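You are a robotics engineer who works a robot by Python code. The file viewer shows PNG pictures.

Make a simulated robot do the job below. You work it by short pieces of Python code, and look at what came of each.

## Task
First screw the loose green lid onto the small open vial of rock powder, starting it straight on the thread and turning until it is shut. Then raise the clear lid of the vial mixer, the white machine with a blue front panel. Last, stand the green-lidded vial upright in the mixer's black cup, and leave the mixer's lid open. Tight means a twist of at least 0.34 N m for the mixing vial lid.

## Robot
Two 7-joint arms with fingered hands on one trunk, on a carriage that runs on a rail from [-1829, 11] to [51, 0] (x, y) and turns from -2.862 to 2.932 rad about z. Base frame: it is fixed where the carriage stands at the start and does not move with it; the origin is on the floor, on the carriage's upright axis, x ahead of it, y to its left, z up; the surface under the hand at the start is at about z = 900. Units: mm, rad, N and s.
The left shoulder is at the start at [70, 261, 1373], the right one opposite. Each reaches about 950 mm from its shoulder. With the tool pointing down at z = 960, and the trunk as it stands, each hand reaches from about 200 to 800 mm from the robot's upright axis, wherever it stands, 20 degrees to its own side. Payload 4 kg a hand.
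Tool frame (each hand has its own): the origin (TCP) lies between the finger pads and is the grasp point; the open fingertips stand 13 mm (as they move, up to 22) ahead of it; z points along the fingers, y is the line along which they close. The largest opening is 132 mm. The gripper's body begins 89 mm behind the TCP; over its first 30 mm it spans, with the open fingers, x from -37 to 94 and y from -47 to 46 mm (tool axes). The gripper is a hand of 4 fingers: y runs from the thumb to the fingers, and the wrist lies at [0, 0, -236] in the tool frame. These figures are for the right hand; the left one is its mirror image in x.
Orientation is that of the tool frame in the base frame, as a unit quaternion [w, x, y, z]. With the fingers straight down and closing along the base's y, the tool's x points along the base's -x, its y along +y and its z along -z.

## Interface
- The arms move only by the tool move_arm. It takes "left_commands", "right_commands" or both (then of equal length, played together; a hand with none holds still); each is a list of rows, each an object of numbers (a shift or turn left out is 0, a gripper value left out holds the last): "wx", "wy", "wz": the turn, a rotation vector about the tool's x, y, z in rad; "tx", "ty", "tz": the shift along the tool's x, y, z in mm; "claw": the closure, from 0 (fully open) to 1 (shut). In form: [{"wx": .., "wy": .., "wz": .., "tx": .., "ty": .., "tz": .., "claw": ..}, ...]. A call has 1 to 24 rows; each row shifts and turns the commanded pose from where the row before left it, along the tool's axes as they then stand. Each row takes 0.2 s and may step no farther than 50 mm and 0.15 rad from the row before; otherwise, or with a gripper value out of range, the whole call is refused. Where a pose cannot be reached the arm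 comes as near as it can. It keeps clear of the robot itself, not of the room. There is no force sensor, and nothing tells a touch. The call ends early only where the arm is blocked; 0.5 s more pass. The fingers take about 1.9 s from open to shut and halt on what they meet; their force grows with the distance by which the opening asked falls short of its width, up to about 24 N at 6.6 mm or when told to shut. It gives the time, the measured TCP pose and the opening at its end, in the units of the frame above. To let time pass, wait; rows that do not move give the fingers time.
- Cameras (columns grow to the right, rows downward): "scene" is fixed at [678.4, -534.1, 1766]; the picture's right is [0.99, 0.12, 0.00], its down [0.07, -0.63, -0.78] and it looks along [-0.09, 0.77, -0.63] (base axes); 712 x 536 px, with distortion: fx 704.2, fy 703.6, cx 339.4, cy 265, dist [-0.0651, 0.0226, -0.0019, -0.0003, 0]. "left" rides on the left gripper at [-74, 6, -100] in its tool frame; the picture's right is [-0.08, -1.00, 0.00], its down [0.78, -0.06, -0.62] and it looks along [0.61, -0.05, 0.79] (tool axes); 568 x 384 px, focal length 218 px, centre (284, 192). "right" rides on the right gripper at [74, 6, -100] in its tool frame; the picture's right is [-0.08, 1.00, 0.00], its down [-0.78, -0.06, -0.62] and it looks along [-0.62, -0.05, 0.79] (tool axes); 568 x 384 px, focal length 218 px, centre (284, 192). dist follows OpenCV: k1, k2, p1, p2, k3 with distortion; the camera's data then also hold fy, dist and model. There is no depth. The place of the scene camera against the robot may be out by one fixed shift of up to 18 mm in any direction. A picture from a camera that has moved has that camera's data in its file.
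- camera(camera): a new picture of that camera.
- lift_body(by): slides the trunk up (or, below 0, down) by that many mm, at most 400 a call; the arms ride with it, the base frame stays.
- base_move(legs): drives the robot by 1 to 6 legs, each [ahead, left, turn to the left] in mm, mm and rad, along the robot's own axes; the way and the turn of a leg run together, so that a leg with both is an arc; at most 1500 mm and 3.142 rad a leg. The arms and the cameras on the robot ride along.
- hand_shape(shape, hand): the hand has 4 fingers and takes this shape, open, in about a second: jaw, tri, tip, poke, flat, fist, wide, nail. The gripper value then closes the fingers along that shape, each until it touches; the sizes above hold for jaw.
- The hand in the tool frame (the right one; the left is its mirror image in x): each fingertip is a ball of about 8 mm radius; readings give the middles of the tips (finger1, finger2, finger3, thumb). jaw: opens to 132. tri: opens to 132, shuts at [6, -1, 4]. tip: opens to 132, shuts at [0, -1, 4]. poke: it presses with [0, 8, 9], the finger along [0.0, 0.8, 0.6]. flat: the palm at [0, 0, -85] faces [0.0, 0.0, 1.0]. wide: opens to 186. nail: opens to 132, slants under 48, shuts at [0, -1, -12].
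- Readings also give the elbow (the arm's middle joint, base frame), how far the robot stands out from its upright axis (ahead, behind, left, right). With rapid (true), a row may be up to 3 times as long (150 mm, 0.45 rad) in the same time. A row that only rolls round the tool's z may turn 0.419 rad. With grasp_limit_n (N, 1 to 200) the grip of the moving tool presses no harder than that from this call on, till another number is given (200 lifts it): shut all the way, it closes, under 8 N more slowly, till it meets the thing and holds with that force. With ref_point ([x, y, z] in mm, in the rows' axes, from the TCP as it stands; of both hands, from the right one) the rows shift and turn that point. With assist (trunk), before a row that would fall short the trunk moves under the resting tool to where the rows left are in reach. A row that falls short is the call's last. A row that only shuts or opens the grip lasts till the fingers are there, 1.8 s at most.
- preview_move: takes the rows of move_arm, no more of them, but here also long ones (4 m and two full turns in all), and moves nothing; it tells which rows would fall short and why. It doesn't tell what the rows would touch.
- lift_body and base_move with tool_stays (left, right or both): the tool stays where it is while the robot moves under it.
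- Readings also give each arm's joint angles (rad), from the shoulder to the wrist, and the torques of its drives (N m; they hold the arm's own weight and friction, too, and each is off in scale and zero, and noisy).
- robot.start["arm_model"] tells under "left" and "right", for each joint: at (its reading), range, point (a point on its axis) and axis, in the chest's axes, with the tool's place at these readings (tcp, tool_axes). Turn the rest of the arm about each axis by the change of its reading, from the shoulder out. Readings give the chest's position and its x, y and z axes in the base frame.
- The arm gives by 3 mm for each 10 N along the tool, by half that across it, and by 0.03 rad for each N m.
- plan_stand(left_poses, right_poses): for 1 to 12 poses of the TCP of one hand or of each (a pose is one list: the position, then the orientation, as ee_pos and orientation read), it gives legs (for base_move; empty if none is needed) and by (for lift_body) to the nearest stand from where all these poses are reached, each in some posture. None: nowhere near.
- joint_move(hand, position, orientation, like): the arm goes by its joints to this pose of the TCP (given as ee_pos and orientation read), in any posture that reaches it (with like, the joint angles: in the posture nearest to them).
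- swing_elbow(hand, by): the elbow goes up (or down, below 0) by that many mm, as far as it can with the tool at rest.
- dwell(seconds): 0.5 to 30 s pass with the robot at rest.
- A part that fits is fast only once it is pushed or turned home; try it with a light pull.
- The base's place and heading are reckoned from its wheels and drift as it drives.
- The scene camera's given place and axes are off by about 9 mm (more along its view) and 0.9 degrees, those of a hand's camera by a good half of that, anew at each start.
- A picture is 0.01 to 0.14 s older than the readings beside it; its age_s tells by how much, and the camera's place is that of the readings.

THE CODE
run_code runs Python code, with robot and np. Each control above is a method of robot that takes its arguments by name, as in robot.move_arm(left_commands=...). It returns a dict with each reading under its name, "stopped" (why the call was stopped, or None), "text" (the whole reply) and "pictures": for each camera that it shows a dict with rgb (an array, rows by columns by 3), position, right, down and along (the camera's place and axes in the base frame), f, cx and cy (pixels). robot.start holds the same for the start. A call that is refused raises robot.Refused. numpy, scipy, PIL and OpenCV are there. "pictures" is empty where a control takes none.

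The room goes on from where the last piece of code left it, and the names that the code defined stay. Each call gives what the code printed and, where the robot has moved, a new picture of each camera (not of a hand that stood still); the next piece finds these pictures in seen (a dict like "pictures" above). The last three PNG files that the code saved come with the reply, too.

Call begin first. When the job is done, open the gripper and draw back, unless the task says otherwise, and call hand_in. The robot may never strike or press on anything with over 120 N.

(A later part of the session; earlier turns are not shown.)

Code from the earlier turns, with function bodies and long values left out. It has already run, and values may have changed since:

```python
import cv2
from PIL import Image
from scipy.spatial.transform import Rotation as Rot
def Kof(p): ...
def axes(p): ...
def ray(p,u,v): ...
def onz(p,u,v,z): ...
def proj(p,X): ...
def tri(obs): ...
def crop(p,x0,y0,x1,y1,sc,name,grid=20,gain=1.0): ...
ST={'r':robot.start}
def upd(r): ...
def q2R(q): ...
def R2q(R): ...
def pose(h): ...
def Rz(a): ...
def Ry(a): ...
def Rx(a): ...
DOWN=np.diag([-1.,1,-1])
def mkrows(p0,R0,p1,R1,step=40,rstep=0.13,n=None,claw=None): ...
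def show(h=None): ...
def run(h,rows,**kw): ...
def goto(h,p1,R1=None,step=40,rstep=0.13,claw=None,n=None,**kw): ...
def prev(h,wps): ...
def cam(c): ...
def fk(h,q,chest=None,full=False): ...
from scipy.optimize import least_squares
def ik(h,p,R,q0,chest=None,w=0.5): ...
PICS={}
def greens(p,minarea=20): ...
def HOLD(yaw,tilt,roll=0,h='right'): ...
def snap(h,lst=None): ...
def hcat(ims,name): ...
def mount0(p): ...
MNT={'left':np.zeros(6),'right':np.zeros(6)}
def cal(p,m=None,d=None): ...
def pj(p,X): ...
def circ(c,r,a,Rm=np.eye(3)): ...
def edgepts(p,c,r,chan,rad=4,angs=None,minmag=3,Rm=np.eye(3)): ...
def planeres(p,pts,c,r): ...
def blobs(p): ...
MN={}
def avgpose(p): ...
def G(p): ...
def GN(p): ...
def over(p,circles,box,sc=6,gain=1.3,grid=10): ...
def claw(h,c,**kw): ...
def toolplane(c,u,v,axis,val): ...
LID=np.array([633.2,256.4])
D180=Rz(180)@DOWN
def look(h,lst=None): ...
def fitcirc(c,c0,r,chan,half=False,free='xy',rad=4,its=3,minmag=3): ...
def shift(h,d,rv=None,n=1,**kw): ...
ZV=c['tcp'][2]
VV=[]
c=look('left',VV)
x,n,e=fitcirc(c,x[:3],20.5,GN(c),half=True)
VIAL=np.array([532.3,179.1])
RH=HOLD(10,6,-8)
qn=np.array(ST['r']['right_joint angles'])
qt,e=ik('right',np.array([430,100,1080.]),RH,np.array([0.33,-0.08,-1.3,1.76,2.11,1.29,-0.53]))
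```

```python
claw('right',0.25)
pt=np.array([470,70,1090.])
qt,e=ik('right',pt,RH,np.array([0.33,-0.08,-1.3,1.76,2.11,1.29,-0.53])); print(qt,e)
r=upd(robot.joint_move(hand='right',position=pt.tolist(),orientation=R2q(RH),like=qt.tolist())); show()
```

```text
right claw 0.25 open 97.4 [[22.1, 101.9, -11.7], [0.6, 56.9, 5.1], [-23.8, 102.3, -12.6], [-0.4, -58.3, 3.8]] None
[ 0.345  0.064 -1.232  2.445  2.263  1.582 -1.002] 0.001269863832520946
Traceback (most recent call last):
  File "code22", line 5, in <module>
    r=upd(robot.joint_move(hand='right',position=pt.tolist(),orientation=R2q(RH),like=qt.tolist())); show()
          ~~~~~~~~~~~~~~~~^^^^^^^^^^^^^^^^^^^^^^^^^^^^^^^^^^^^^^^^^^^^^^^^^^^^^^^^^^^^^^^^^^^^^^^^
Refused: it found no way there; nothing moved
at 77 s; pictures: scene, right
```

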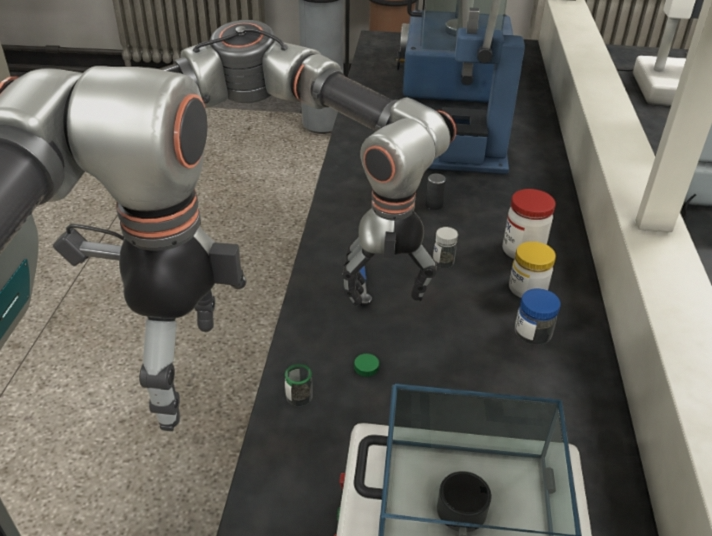

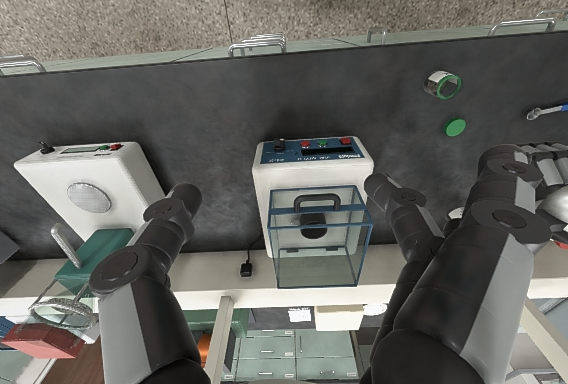

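```python
pt=np.array([520,90,1060.])
qt,e=ik('right',pt,RH,np.array([0.33,-0.08,-1.3,1.76,2.11,1.29,-0.53])); print(qt,e)
qn=np.array(ST['r']['right_joint angles'])
stages=[]
for t in np.linspace(0,1,7):
    q=qn+(qt-qn)*t; q[1]+=0.3*np.sin(np.pi*t)
    p,R,pts,_=fk('right',q,None,True); print(round(t,2),p,'wrist',pts[5],'elb',pts[3]); stages.append((q,p,R))
for k in (2,4,6):
    q,p,R=stages[k]
    try:
        r=upd(robot.joint_move(hand='right',position=p.tolist(),orientation=R2q(R),like=q.tolist())); show('right')
    except robot.Refused as ex:
        print(k,ex); break
```

```text
[ 0.407  0.069 -1.183  2.272  2.338  1.481 -0.882] 0.0010900898897294564
0.0 [ 496.385 -130.274 1299.594] wrist [ 496.388 -130.372 1535.894] elb [ 374.25  -444.038 1470.948]
0.17 [ 499.273  -23.408 1233.392] wrist [ 544.474 -152.092 1426.355] elb [ 409.599 -464.12  1382.448]
0.33 [ 510.884   57.531 1220.   ] wrist [ 557.364 -156.    1309.9  ] elb [ 424.193 -471.218 1291.439]
0.5 [ 535.695  104.237 1221.088] wrist [ 532.282 -131.069 1199.696] elb [ 425.382 -456.589 1197.953]
0.67 [ 560.219  119.574 1206.049] wrist [ 469.579  -77.936 1113.249] elb [ 408.781 -414.751 1098.784]
0.83 [ 565.289  110.234 1153.208] wrist [ 379.284  -10.444 1071.496] elb [ 360.249 -345.422 1002.709]
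1.0 [ 520.      90.001 1059.999] wrist [ 288.554   49.205 1084.62 ] elb [ 274.135 -257.952  933.938]
right pos [ 510.2   56.4 1218.9] z [-0.199  0.903 -0.382] y [0.174 0.416 0.893] open 97.7 
   q [1.55, 0.679, -1.365, 2.1, 2.21, -0.668, -0.333] tau [20.43, -1.59, 10.48, 0.0, -0.67, 0.72, 0.14] elb [425.3, -471.9, 1284.2]
t 78.8 stopped None chest [45.7, 0.4, 1284.5] base [44.1, 1.9, 0.001]
4 it found no way there; nothing moved
at 79 s; pictures: scene, right
```

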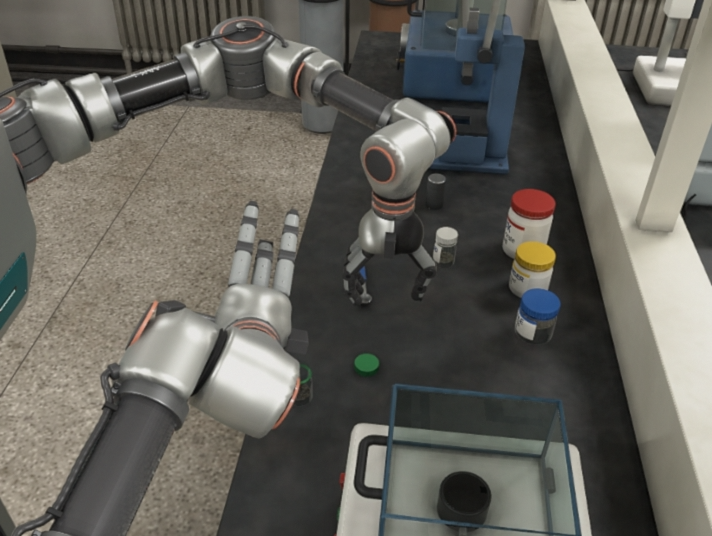

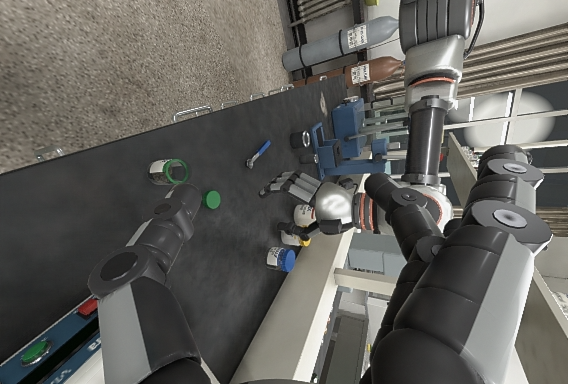

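```python
goto('left',[620,430,1120],Rz(90)@DOWN)
for k in (3,4,5,6):
    q,p,R=stages[k]
    try:
        r=upd(robot.joint_move(hand='right',position=p.tolist(),orientation=R2q(R),like=q.tolist())); show('right')
    except robot.Refused as ex:
        print(k,ex); prev('right',[(s_[1],s_[2]) for s_ in stages[k:]]); break
```

```text
goto left err [ 0.7 -1.5  0.9] rot err deg [-0.081 -0.405 -0.162]
right pos [ 534.5  104.  1221.7] z [0.015 0.996 0.089] y [ 0.349 -0.089  0.933] open 97.7 
   q [1.26, 0.632, -1.333, 2.149, 2.154, -0.12, -0.398] tau [19.46, -0.8, 10.19, 2.24, -0.88, 0.68, 0.09] elb [419.6, -457.4, 1196.9]
t 81.6 stopped None chest [45.7, -0.6, 1283.2] base [44.1, 1.9, 0.001]
4 it found no way there; nothing moved
every row is in reach
right fingertips at the last pose, as now bent (base frame): [[530.0, -7.0, 1097.0], [537.0, 36.0, 1067.0], [526.0, -16.0, 1052.0], [514.0, 149.0, 1051.0]]
at 82 s; pictures: scene, right, left
```

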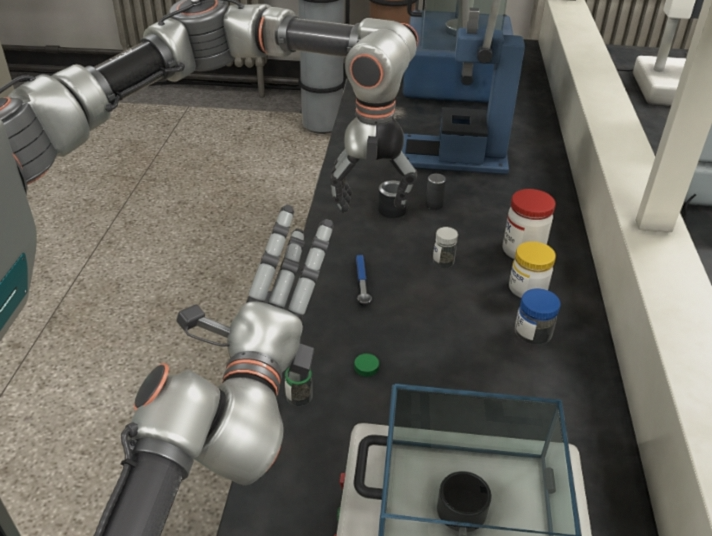

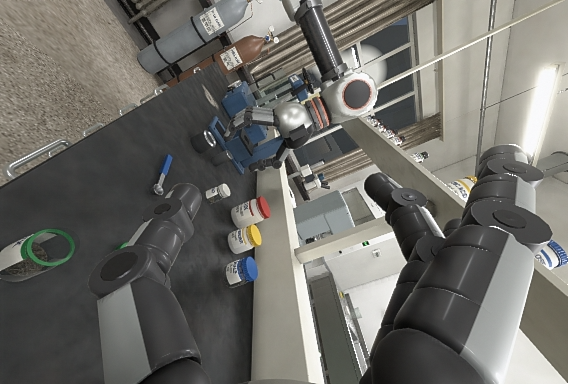

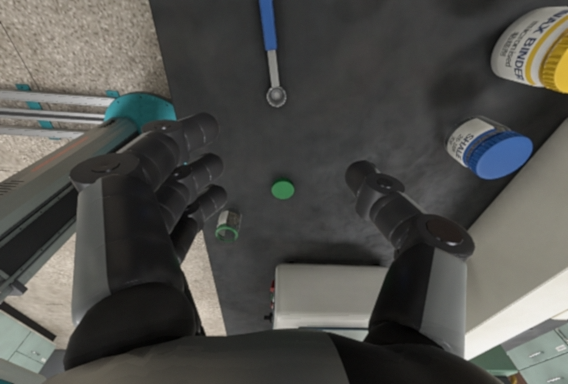

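```python
VR=[]
for k in (4,5,6):
    q,p,R=stages[k]
    r=goto('right',p+[0,0,20],R,step=25,rstep=0.09); show('right'); snap('right',VR)
    if r['stopped']: break
```

```text
goto right err [ 1.081  0.426 -0.649] rot err deg [0.159 0.051 0.203]
right pos [ 561.3  120.  1225.4] z [0.381 0.836 0.394] y [ 0.433 -0.538  0.723] open 97.7 
   q [1.136, 0.515, -1.419, 2.196, 2.241, 0.522, -0.492] tau [19.0, -2.06, 9.09, 3.75, -1.21, 0.41, 0.01] elb [424.6, -417.8, 1142.1]
t 83.4 stopped None chest [44.5, 1.4, 1283.0] base [44.1, 1.9, 0.001]
goto right err [-0.289 -1.334 -0.808] rot err deg [-0.402 -0.342  0.112]
right pos [ 565.   108.9 1172.4] z [0.784 0.515 0.347] y [ 0.37  -0.836  0.405] open 97.7 
   q [0.906, 0.323, -1.374, 2.251, 2.374, 1.11, -0.667] tau [16.33, -3.16, 7.16, 5.36, -1.31, -0.34, 0.08] elb [405.2, -349.7, 1058.6]
t 85.3 stopped None chest [45.3, 0.5, 1273.3] base [44.1, 1.9, 0.001]
goto right err [-0.5    2.999  1.101] rot err deg [ 0.161  0.396 -0.363]
right pos [ 519.5   93.  1081.1] z [ 0.98   0.167 -0.111] y [ 0.181 -0.974  0.134] open 97.7 
   q [0.609, 0.079, -1.286, 2.285, 2.431, 1.67, -0.787] tau [12.86, -7.86, 5.7, 6.09, -0.99, -0.58, -0.04] elb [334.9, -260.3, 974.1]
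t 87.5 stopped None chest [45.4, -1.3, 1275.8] base [44.1, 1.9, 0.001]
at 87 s; pictures: scene, right
```

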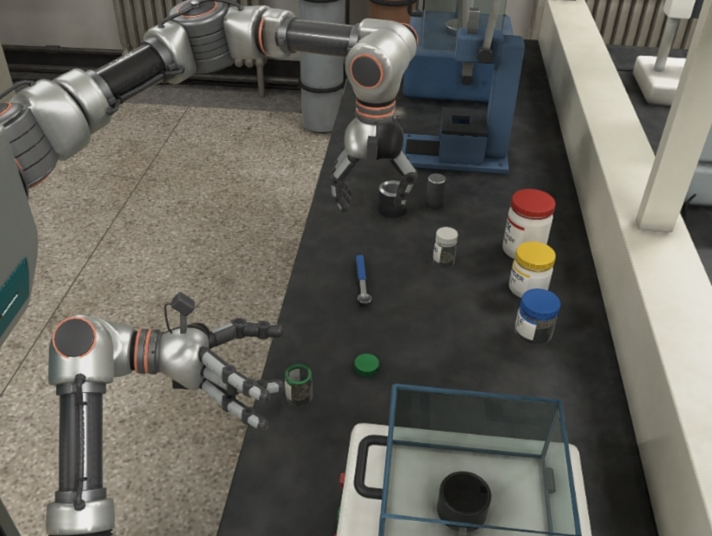

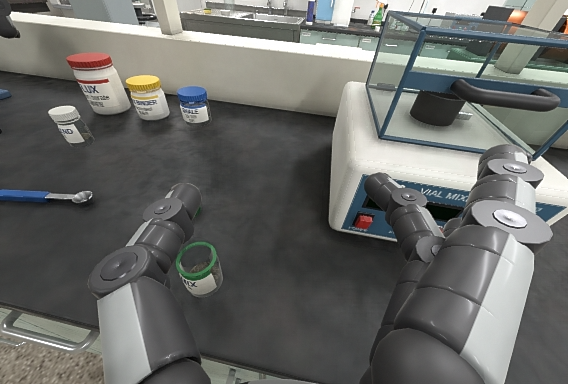

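```python
for p,R in [([540,200,1050],HOLD(10,20,-8)),([560,230,1020],HOLD(15,10,10)),([500,220,1000],HOLD(0,6,-8)),([470,150,1000],HOLD(20,6,-8)),([465,167,960],RH)]:
    r=goto('right',p,R,step=25,rstep=0.09); v=snap('right',VR); print(ST['r']['right_joint angles'],ST['r']['right_elbow'],greens(v,100))
    if r['stopped']: break
Image.fromarray(np.vstack([np.hstack([v['rgb'] for v in VR[2:5]]),np.hstack([v['rgb'] for v in VR[5:8]])])).save('a.png')
```

```text
goto right err [-0.6 -2.6 -0.3] rot err deg [ 0.336 -0.285 -0.214]
[0.621, -0.218, -1.197, 1.915, 2.583, 1.676, -0.812] [333.2, -150.9, 993.0] [([248.4, 186.5], [234, 173, 30, 28, 652]), ([295.8, 263.0], [274, 240, 44, 45, 484])]
goto right err [0.4 0.9 0. ] rot err deg [-0.23   0.215  0.236]
[0.572, -0.19, -1.246, 1.78, 2.452, 1.379, -0.4] [318.8, -164.0, 977.0] [([298.0, 209.6], [281, 194, 34, 33, 883]), ([361.3, 296.6], [340, 265, 58, 69, 652])]
goto right err [13.4  2.   5. ] rot err deg [3.421 1.186 2.572]
[0.892, -0.319, -1.656, 1.649, 2.576, 1.902, -0.225] [379.6, -111.8, 1054.5] [([546.7, 163.6], [536, 157, 22, 14, 203]), ([260.7, 182.2], [245, 169, 32, 28, 730]), ([335.7, 232.3], [311, 206, 52, 47, 761])]
goto right err [-2.3  0.3  0.4] rot err deg [-0.007 -0.063 -0.139]
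[0.759, 0.047, -1.649, 2.14, 2.449, 1.677, -0.454] [373.0, -248.4, 1003.3] [([250.6, 150.2], [237, 140, 28, 22, 495]), ([273.5, 186.0], [253, 166, 43, 35, 514])]
goto right err [ 1.9 -0.7 -1.5] rot err deg [ 0.068 -0.141  0.176]
[0.581, -0.065, -1.623, 1.932, 2.253, 1.709, -0.452] [319.2, -205.5, 964.9] [([237.4, 127.8], [222, 117, 31, 23, 585]), ([518.7, 131.0], [508, 123, 23, 17, 270]), ([282.3, 145.8], [258, 131, 49, 27, 399]), ([280.0, 161.7], [260, 152, 41, 15, 210])]
at 94 s; pictures: scene, right, a.png
```

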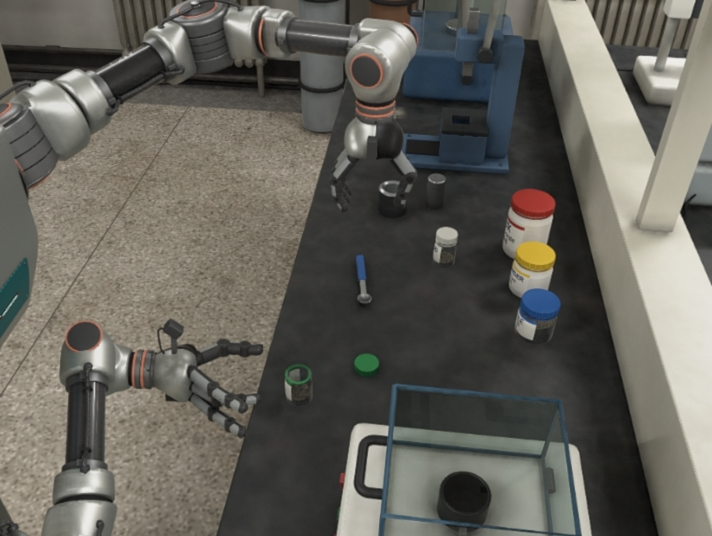

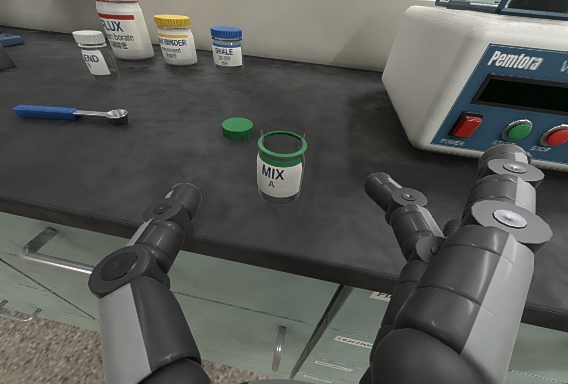

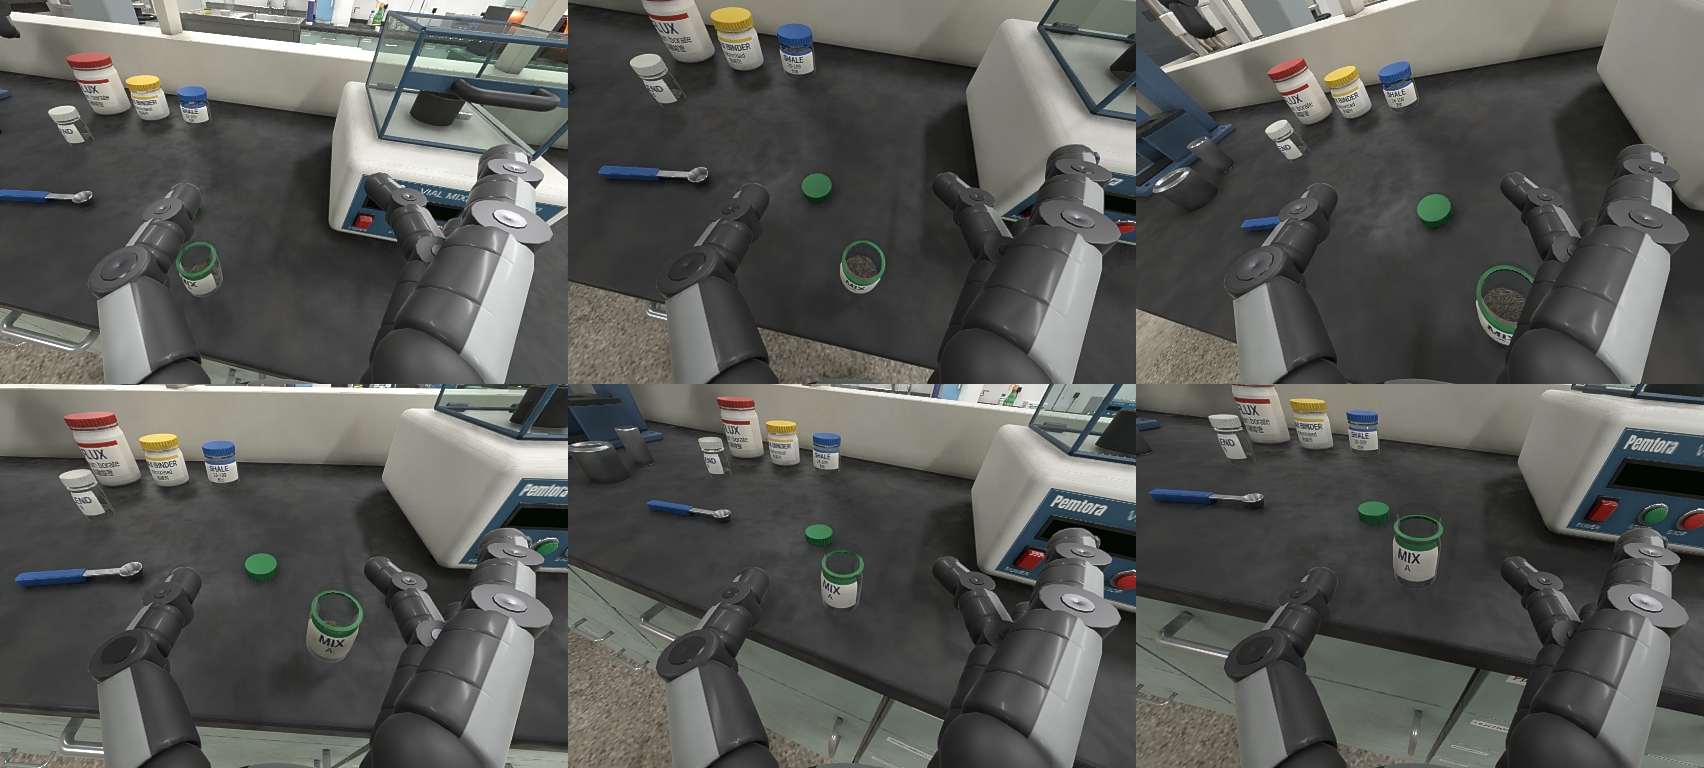

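```python
MN['right']=(np.mean([mount0(v)[0] for v in VR],0), Rot.from_matrix([mount0(v)[1] for v in VR]).mean().as_matrix()); print(MN['right'])
for v in VR: avgpose(v)
use=[0,2,3,4,5,6,7]
lidc=np.r_[LID,911.6]; ringc=np.r_[VIAL,954.6]
m=np.zeros(6); D=np.zeros((len(VR),6))
# coarse: blob centres
obs=[]
for i in use:
    g=greens(VR[i],100)
    for X in ([*LID,907],[*VIAL,952]):
        u=pj(VR[i],np.array(X,float))[0]; b=min(g,key=lambda b:np.linalg.norm(np.array(b[0])-u))
        if np.linalg.norm(np.array(b[0])-u)<16: obs.append((i,np.array(X,float),np.array([b[1][0]+b[1][2]/2-.5,b[1][1]+b[1][3]/2-.5])))
s=least_squares(lambda x:np.r_[np.ravel([(pj(cal(VR[i],x),X)[0]-u)/1.5 for i,X,u in obs]),x[:3]/3,x[3:]/.006],m,x_scale='jac',loss='soft_l1'); m=s.x; print(m,len(obs))
for it in range(3):
    E={}
    for i in use:
        v=VR[i]; c=cal(v,m,D[i]); e1=edgepts(c,lidc,20.35,G(v),rad=3 if it==0 else 2,minmag=8) if i>2 else np.zeros((0,2))
        az=np.arctan2(*(ringc[:2]-c['position'][:2])[::-1])
        e2=edgepts(c,ringc,20.5,GN(v),rad=3 if it==0 else 2,angs=az+np.linspace(-1.7,1.7,24),minmag=6)
        E[i]=(e1,e2)
    def f(x):
        D=x[6:].reshape(-1,6); r=[]
        for i in use:
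            c=cal(VR[i],x[:6],D[i])
            if len(E[i][0]): r.append(planeres(c,E[i][0],lidc,20.35)/.8)
            if len(E[i][1]): r.append(planeres(c,E[i][1],ringc,20.5)/.8)
        return np.r_[np.concatenate(r),x[:3]/3,x[3:6]/.006,D[:,:3].ravel()/.5,D[:,3:].ravel()/.0018]
    s=least_squares(f,np.r_[m,D.ravel()],x_scale='jac',loss='soft_l1'); m=s.x[:6];D=s.x[6:].reshape(-1,6)
    print(m[:3],m[3:]*1000,np.std(s.fun))
print(np.sqrt(np.diag(np.linalg.inv(s.jac.T@s.jac)))[:6]); print(D[:,:3])
MNT['right']=m.copy()
def vialcs(V): return [([*V,954.6],20.5,(255,0,0)),([*V,900],20,(255,255,0)),([*V,966],17.5,(0,255,255))]
c=cal(VR[7]); im=over(c,vialcs(VIAL)+[(lidc,20.35,(255,0,0))],(150,100,420,230),sc=6)
for t in ST['r']['right_fingertips']:
    u=(pj(c,c['tcp']+c['R']@np.array(t))[0]-[150,100]+.5)*6; dep=(c['tcp']+c['R']@np.array(t)-c['position'])@c['along']; cv2.circle(im,(int(u[0]),int(u[1])),int(8*218.5/dep*6),(255,0,0),1)
Image.fromarray(im).save('a.png')
```

```text
(array([  72.848,    5.95 , -100.185]), array([[-0.077, -0.785, -0.615],
       [ 0.997, -0.061, -0.047],
       [-0.001, -0.616,  0.787]]))
[ 4.633  0.634  2.498 -0.     0.014 -0.008] 11
[ 7.13   0.577 -0.327] [-2.159  9.311 -6.668] 0.2663376550576597
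[ 7.086  0.48  -0.38 ] [-2.338  9.642 -7.168] 0.26567758158939914
[ 7.084  0.495 -0.361] [-2.301  9.615 -7.117] 0.26443223938073024
[0.586 0.669 0.537 0.002 0.002 0.004]
[[ 0.04   0.035  0.032]
 [-0.    -0.     0.   ]
 [ 0.116 -0.448 -0.109]
 [ 0.909  0.54   0.463]
 [ 0.072  0.246  0.035]
 [-0.419 -0.14  -0.153]
 [-0.038 -0.35  -0.126]
 [-0.242  0.255  0.038]]
at 94 s; pictures: a.png
```

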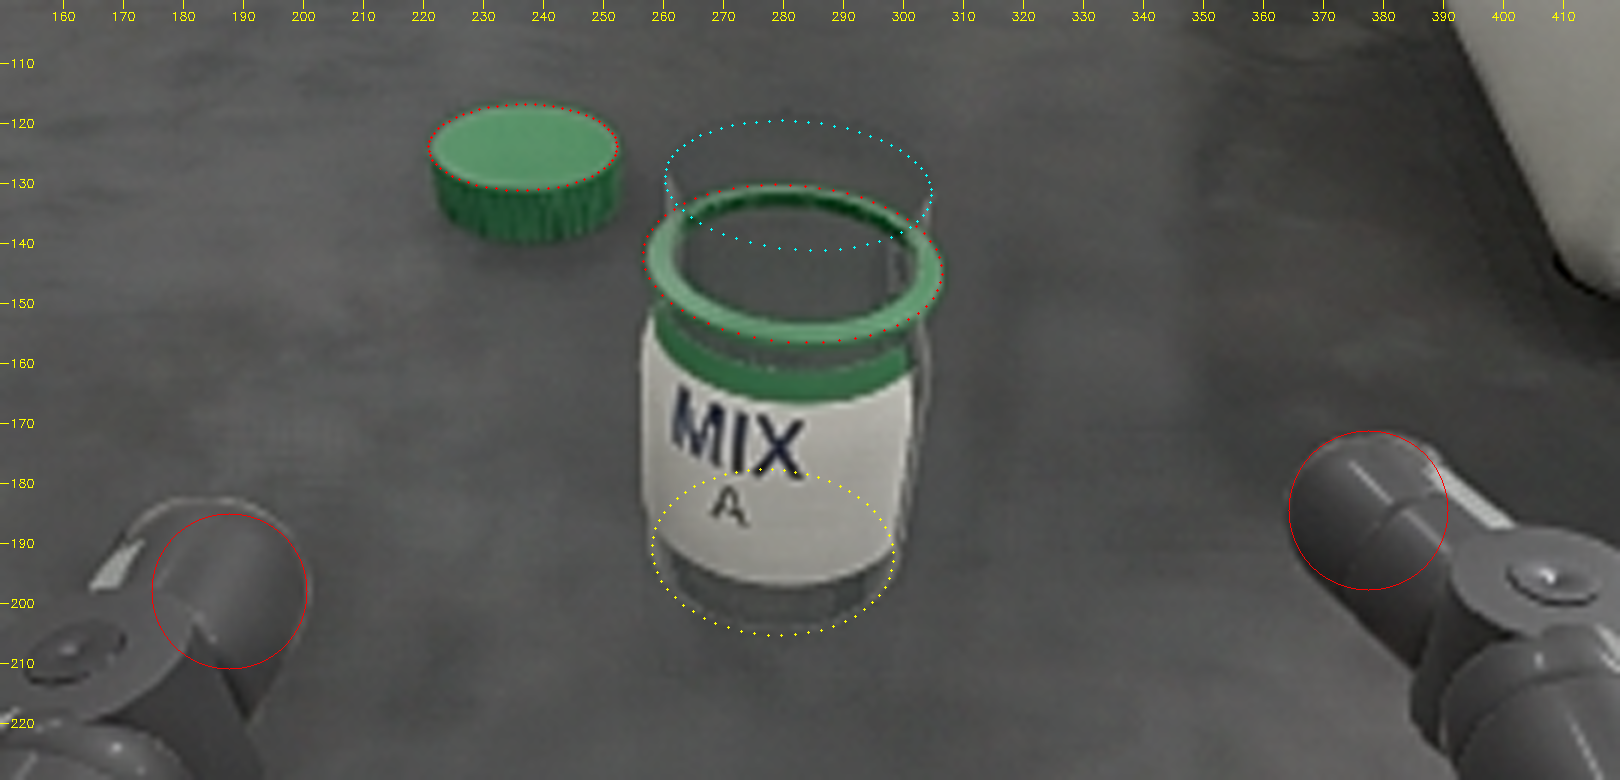

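```python
RH=HOLD(12,5,-2)
def holdpos(V,h0,back=0): return np.r_[V,900+h0]-RH@np.array([0,-1,4.3+back])
goto('right',holdpos(VIAL,48,55),RH,step=15)
goto('right',holdpos(VIAL,44,0),RH,step=12)
c=look('right'); x,n,e=fitcirc(c,[*VIAL,954.6],20.5,GN(c),free='xyz',minmag=6); print(x,n,e,'in tool',c['R'].T@(np.r_[x[:2],c['tcp'][2]]-c['tcp']),c['tcp'])
show('right')
goto('left',[620,200,1040],Rz(0)@DOWN); cl=look('left')
```

```text
goto right err [-1.127  0.259  0.697] rot err deg [-0.003  0.019  0.019]
goto right err [ 0.179 -0.732  0.19 ] rot err deg [-0.188  0.159 -0.138]
[531.947 178.955 955.224  20.5  ] 47 0.20325377504845557 in tool [ 0.398 -1.697  3.703] [528.659 176.518 944.564]
right pos [528.5 176.5 944.6] z [ 0.975  0.204 -0.091] y [ 0.209 -0.977  0.037] open 97.7 
   q [0.616, -0.047, -1.534, 1.794, 2.313, 1.518, -0.284] tau [13.07, -10.61, 6.24, 7.48, -1.09, -0.23, 0.01] elb [332.2, -217.8, 972.7]
t 96.7 stopped None chest [46.2, -0.5, 1274.7] base [44.1, 1.9, 0.001]
goto left err [0.3 2.6 1. ] rot err deg [0.    0.344 0.344]
at 100 s; pictures: scene, right, left
```

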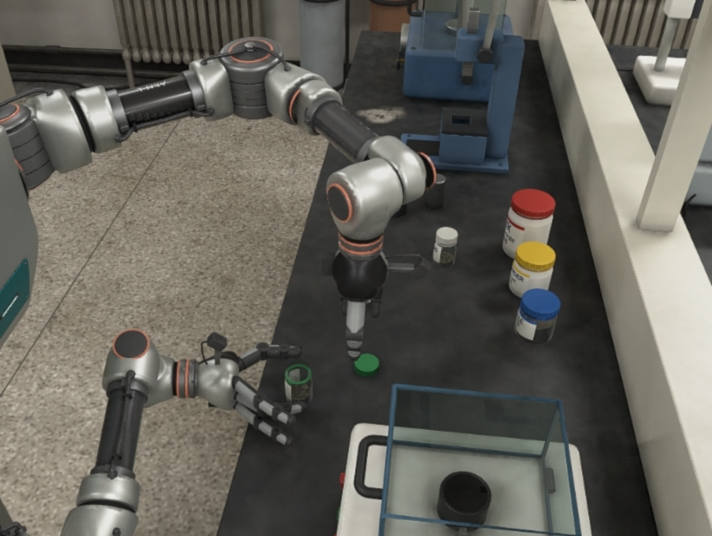

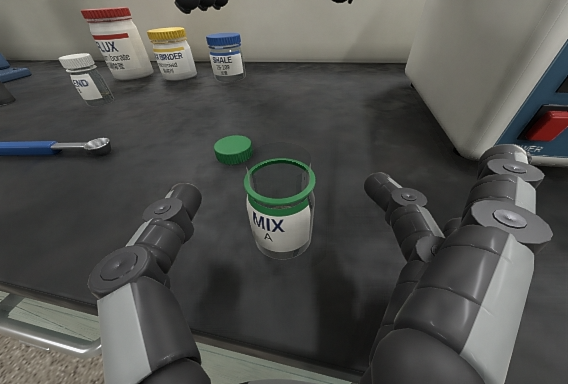

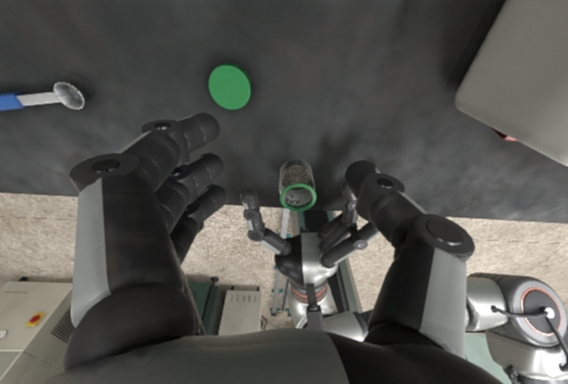

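```python
shift('right',[0,0.7,-10],n=3); show('right')
claw('right',0.58)
c=look('right'); x,n,e=fitcirc(c,[*VIAL,954.6],20.5,GN(c),free='xyz',minmag=6); print(x,n,e,'in tool',c['R'].T@(np.r_[x[:2],c['tcp'][2]]-c['tcp']),c['tcp'])
cl=look('left'); im=over(cl,vialcs(VIAL),(230,140,390,270),sc=7)
for t in ST['r']['right_fingertips']:
    X=c['tcp']+c['R']@np.array(t); u=(pj(cl,X)[0]-[230,140]+.5)*7; dep=(X-cl['position'])@cl['along']; cv2.circle(im,(int(u[0]),int(u[1])),int(8*218.5/dep*7),(255,0,0),1); print(X)
Image.fromarray(im).save('a.png')
```

```text
right pos [526.8 178.9 934.3] z [ 0.975  0.204 -0.091] y [ 0.209 -0.977  0.037] open 97.7 
   q [0.606, -0.051, -1.539, 1.772, 2.299, 1.504, -0.267] tau [13.25, -9.51, 6.02, 6.86, -1.02, -0.41, 0.0] elb [327.4, -208.7, 968.2]
t 100.9 stopped None chest [45.7, 0.4, 1273.2] base [44.1, 1.9, 0.001]
right claw 0.58 open 55.0 [[22.5, 100.6, -9.5], [0.1, 34.5, 5.7], [-23.9, 102.0, -11.8], [-0.6, -38.4, 3.2]] None
[529.831 182.681 955.364  20.5  ] 47 0.3937561227331041 in tool [ 0.374 -3.853  2.621] [528.05  178.359 934.17 ]
[541.564  79.299 961.026]
[540.808 145.813 935.   ]
[535.911  74.972 915.097]
[523.113 216.512 931.908]
at 103 s; pictures: scene, right, a.png
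```

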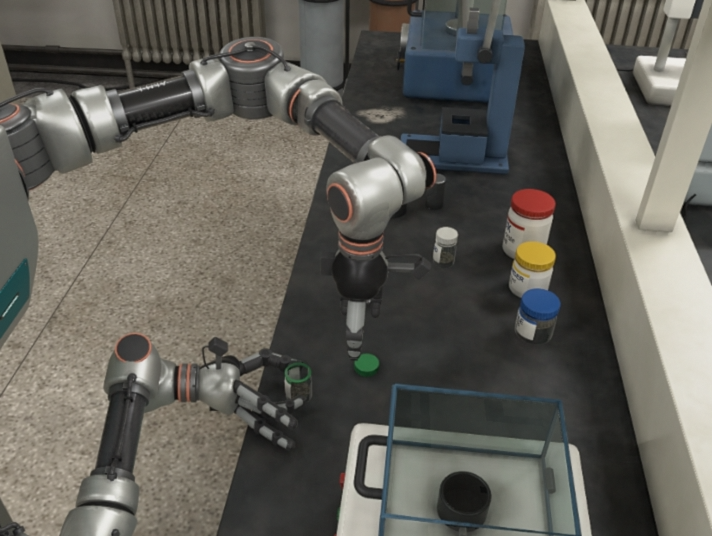

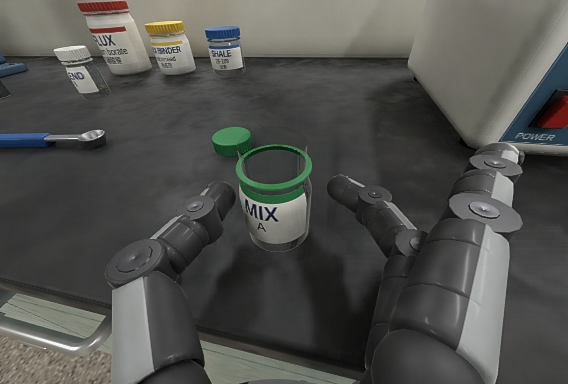

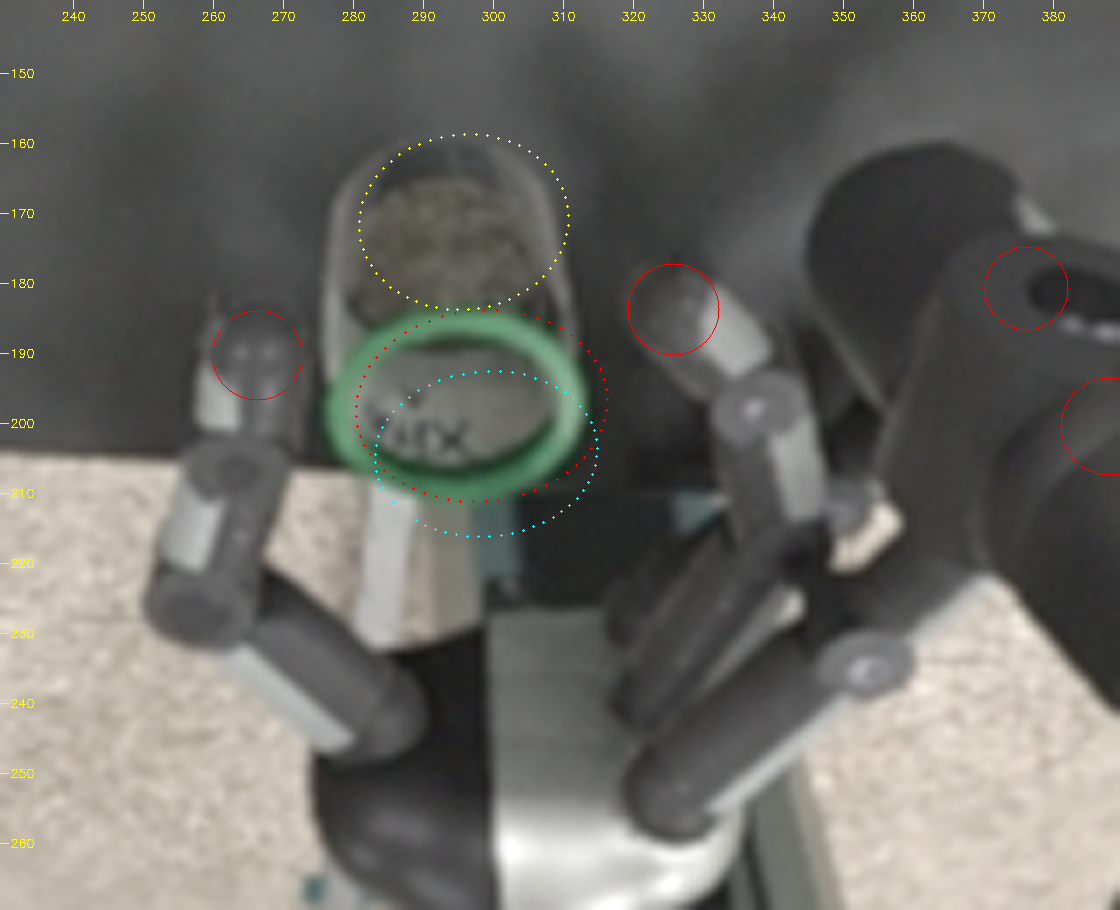

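```python
def vial_in_tool(z=954.6):
    c=look('right'); x,n,e=fitcirc(c,[*VIAL,z],20.5,GN(c),free='xyz',minmag=6); t=c['R'].T@(np.r_[x[:2],c['tcp'][2]]-c['tcp']); print('ring',x,n,round(e,2),'in tool',t,'tcp',c['tcp']); return x,t,c
VIAL=np.array([530,182.7])
shift('right',RH@np.array([0,-2.3,-1.2]),n=2)
x,t,c=vial_in_tool()
run('right',[{'claw':v} for v in np.arange(0.60,0.73,0.015).tolist()],grasp_limit_n=6); print(ST['r']['right_opening'],ST['r']['right_fingertips'])
x,t,c=vial_in_tool()
```

```text
ring [529.062 182.527 955.435  20.5  ] 47 0.41 in tool [ 0.433 -2.152  3.994] tcp [525.58  179.587 934.348]
37.8 [[22.3, 89.3, -1.8], [0.3, 26.0, 4.7], [-23.1, 87.3, 0.0], [-0.2, -28.7, 3.0]]
ring [529.525 181.543 955.376  20.5  ] 48 0.32 in tool [ 0.432 -1.064  4.354] tcp [525.467 179.592 934.279]
at 106 s; pictures: scene, right
```

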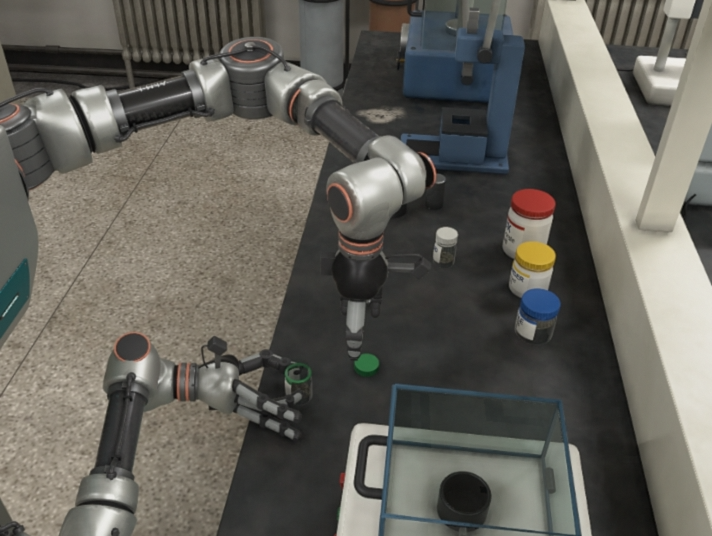

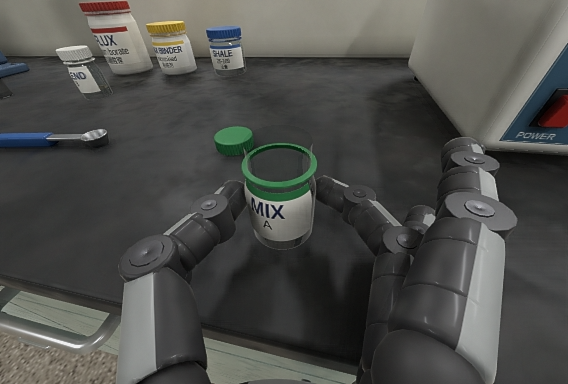

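```python
for lim,cv in ((10,0.78),(15,0.85),(200,1.0)):
    run('right',[{'claw':cv}],grasp_limit_n=lim); upd(robot.dwell(seconds=0.5)); print(lim,ST['r']['right_opening'],ST['r']['right_fingertips'])
    x,t,c=vial_in_tool()
show('right')
```

```text
10 36.8 [[23.0, 77.9, 2.7], [-0.5, 24.4, 4.5], [-23.2, 81.6, 2.2], [-0.2, -28.8, 3.5]]
ring [529.515 181.552 955.35   20.5  ] 48 0.32 in tool [ 0.428 -1.089  4.296] tcp [525.518 179.588 934.279]
15 36.5 [[23.0, 77.9, 2.7], [-0.5, 24.4, 4.5], [-23.0, 78.4, 3.3], [-0.2, -28.8, 3.5]]
ring [529.248 181.492 955.415  20.5  ] 48 0.39 in tool [ 0.401 -1.012  4.03 ] tcp [525.5   179.655 934.228]
200 36.2 [[23.0, 77.9, 2.7], [-0.3, 23.7, 5.5], [-23.0, 78.4, 3.3], [0.0, -27.0, 3.2]]
ring [529.067 181.415 955.493  20.5  ] 48 0.4 in tool [ 0.376 -0.968  3.83 ] tcp [525.507 179.662 934.293]
right pos [525.5 179.7 934.2] z [ 0.975  0.206 -0.088] y [ 0.21  -0.977  0.036] open 36.2 
   q [0.604, -0.054, -1.539, 1.77, 2.297, 1.508, -0.269] tau [12.6, -10.14, 6.19, 7.74, -1.13, -0.21, -0.05] elb [326.2, -212.5, 969.4]
t 109.0 stopped None chest [45.7, 0.4, 1273.2] base [44.1, 1.9, 0.001]
at 109 s; pictures: scene
```

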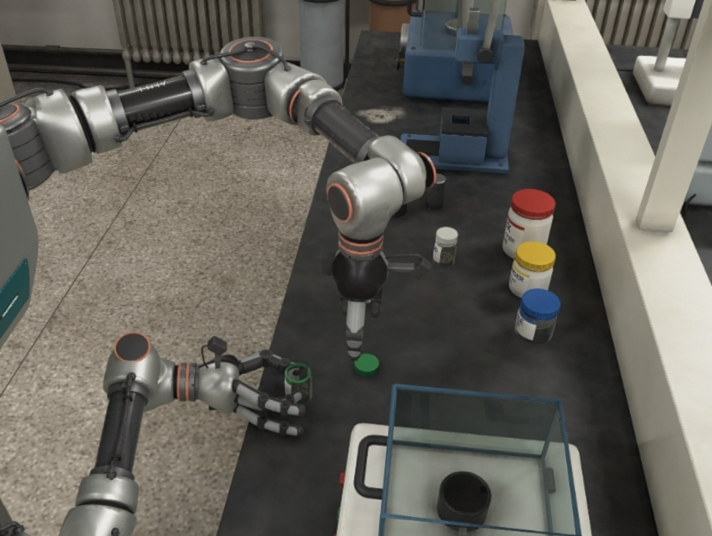

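```python
VIAL=np.array([529.1,181.4])
RING0=x.copy(); PICS['hold0']=c
goto('left',[650,265,1050],Rz(90)@DOWN)
goto('left',[*LID,1040],D180)
goto('left',[*LID,935],D180,step=15)
c=look('left'); x,n,e=fitcirc(c,[*LID,911.6],20.35,G(c),free='xyz'); print(x,n,e,'offset',x[:3]-c['tcp'])
show('left')
```

```text
goto left err [ 0.8 -0.2 -1.4] rot err deg [ 0.     0.    -0.162]
goto left err [ 1.4 -0.9 -0.1] rot err deg [-0.    -0.458  0.   ]
goto left err [-3.  -1.3  1.1] rot err deg [ 0.115  0.344 -0.115]
[632.788 255.465 912.098  20.35 ] 48 0.1013701488376382 offset [  2.648  -0.069 -23.503]
left pos [630.2 255.1 936.1] z [-0.006  0.002 -1.   ] y [-0.002 -1.    -0.002] open 71.7 
   q [1.588, 0.726, -1.894, 1.445, -1.517, 1.269, 2.278] tau [20.95, 0.43, 9.79, 1.26, 0.87, 0.1, 0.02] elb [414.9, 488.5, 1269.2]
t 116.9 stopped None chest [45.9, -0.8, 1275.3] base [44.1, 1.9, 0.001]
at 117 s; pictures: scene, left
```

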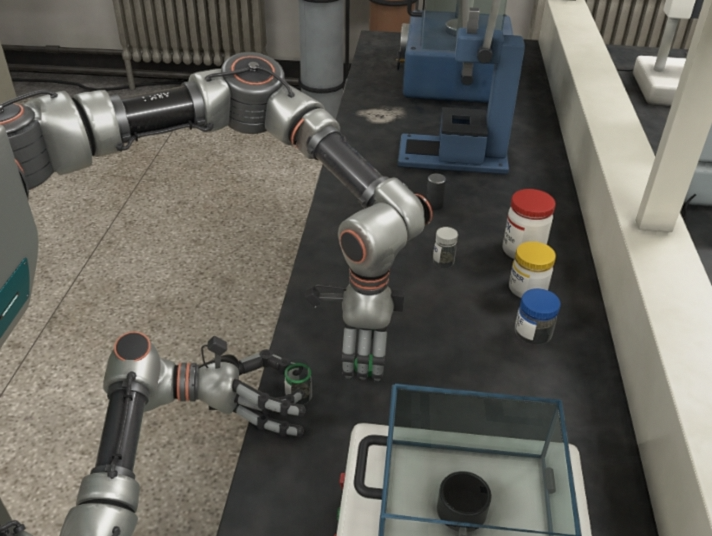

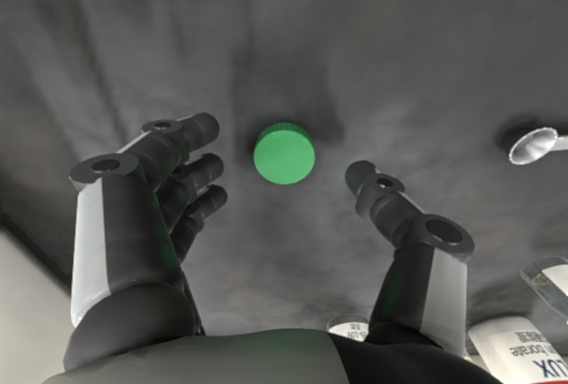

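```python
def lid_in_tool(guess,free='xyz',chan=G):
    c=look('left'); x,n,e=fitcirc(c,guess,20.35,chan(c),free=free); t=c['R'].T@(x[:3]-c['tcp']); print('lid',x,n,round(e,2),'in tool',t,'tcp',c['tcp'],'z axis',c['R'][:,2]); return x,t,c
print(c['R'][:,2])
shift('left',[2.7,-1.4,-8],rv=[-0.1,-0.25,0],n=2)
run('left',[{'claw':v} for v in (0.48,0.51,0.54,0.56)])
x,t,c=lid_in_tool([*LID,911.6])
shift('left',[0,0,916-c['tcp'][2]],n=3); x,t,c=lid_in_tool([*LID,911.6]); print(ST['r']['left_joint torques'])
for i in range(3):
    shift('left',[0,0,-1]); x,t,c=lid_in_tool([*LID,911.6]); print(ST['r']['left_joint torques'],ST['r']['left_fingertips'])
```

```text
[-0.005  0.001 -1.   ]
lid [633.523 256.814 910.818  20.35 ] 48 0.1 in tool [-0.089 -0.881 15.191] tcp [633.667 255.915 926.008] z axis [-0.004  0.001 -1.   ]
lid [633.479 257.628 911.205  20.35 ] 48 0.1 in tool [ 0.199 -0.726  5.293] tcp [633.3   256.89  916.497] z axis [-0.004  0.002 -1.   ]
[20.84, 0.84, 9.53, 1.31, 0.72, -0.06, 0.08]
lid [633.213 256.336 910.269  20.35 ] 48 0.09 in tool [ 0.175 -0.73   4.376] tcp [633.054 255.605 914.646] z axis [-0.004  0.    -1.   ]
[20.64, 0.4, 9.56, 1.29, 0.76, 0.0, 0.05] [[-23.0, 37.7, 4.6], [-0.1, 38.3, 5.0], [22.8, 37.4, 4.9], [-0.3, -37.2, 3.4]]
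lid [633.611 256.072 910.979  20.35 ] 48 0.1 in tool [-0.093 -1.857  3.225] tcp [633.71 254.21 914.2 ] z axis [-0.004  0.001 -1.   ]
[20.88, 1.16, 9.35, 1.49, 0.72, 0.01, 0.07] [[-23.0, 37.7, 4.6], [-0.1, 38.3, 5.0], [22.6, 36.9, 4.5], [-0.3, -37.2, 3.4]]
lid [633.559 255.941 910.839  20.35 ] 48 0.1 in tool [-0.112 -1.898  3.17 ] tcp [633.676 254.043 914.008] z axis [-0.004  0.    -1.   ]
[19.35, 0.72, 9.07, 0.97, 0.6, -0.01, 0.02] [[-23.0, 37.7, 4.6], [-0.1, 38.3, 5.0], [22.6, 36.9, 4.5], [-0.3, -37.2, 3.4]]
at 121 s; pictures: scene, left
```

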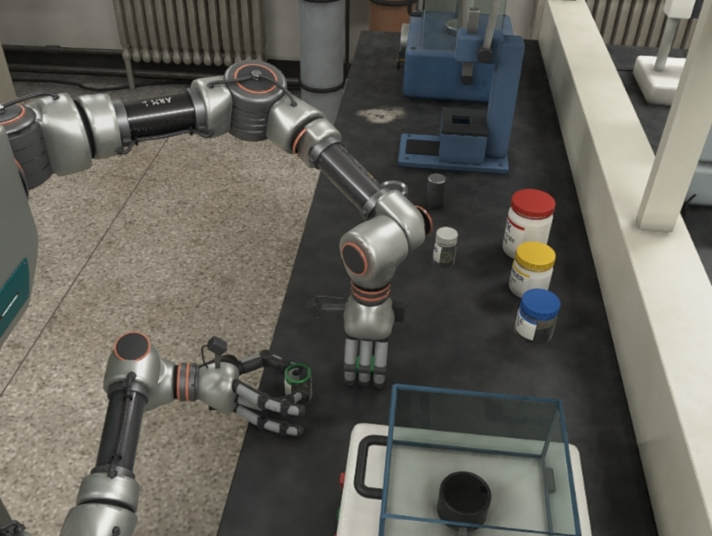

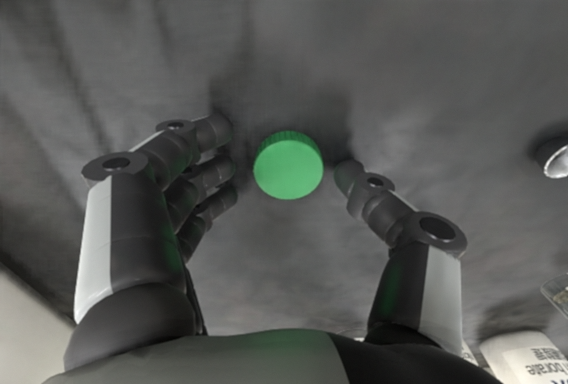

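```python
shift('left',[0,0,0.6])
run('left',[{'claw':v} for v in np.arange(0.58,0.86,0.015).tolist()],grasp_limit_n=7); print(ST['r']['left_opening'],ST['r']['left_fingertips'])
x,t,c=lid_in_tool([*LID,911.6])
run('left',[{'claw':1.0}],grasp_limit_n=12); upd(robot.dwell(seconds=0.8)); print(ST['r']['left_opening'],ST['r']['left_fingertips'])
x,t,c=lid_in_tool([*LID,911.6]); print(ST['r']['left_joint torques'])
cr=look('right')
hcat([over(c,[(x[:3],20.35,(255,0,0))],(210,100,380,230),sc=5),over(cr,[(x[:3],20.35,(255,0,0))],(180,80,300,180),sc=7)],'a.png')
```

```text
31.7 [[-22.7, 20.3, 5.0], [0.1, 28.5, 4.7], [23.3, 21.7, 4.2], [0.2, -23.8, 2.5]]
lid [633.747 252.679 909.848  20.35 ] 28 0.39 in tool [-0.616  2.61   4.688] tcp [634.387 255.293 914.53 ] z axis [-0.004 -0.001 -1.   ]
31.1 [[-23.2, 21.7, 3.4], [-0.4, 28.3, 6.0], [22.8, 20.1, 4.9], [0.0, -23.8, 2.2]]
lid [636.443 254.586 905.428  20.35 ] 28 0.86 in tool [2.095 0.745 9.095] tcp [634.388 255.344 914.531] z axis [-0.004 -0.001 -1.   ]
[20.08, 0.91, 9.07, 1.37, 0.72, 0.01, 0.05]
at 127 s; pictures: scene, left, a.png
```

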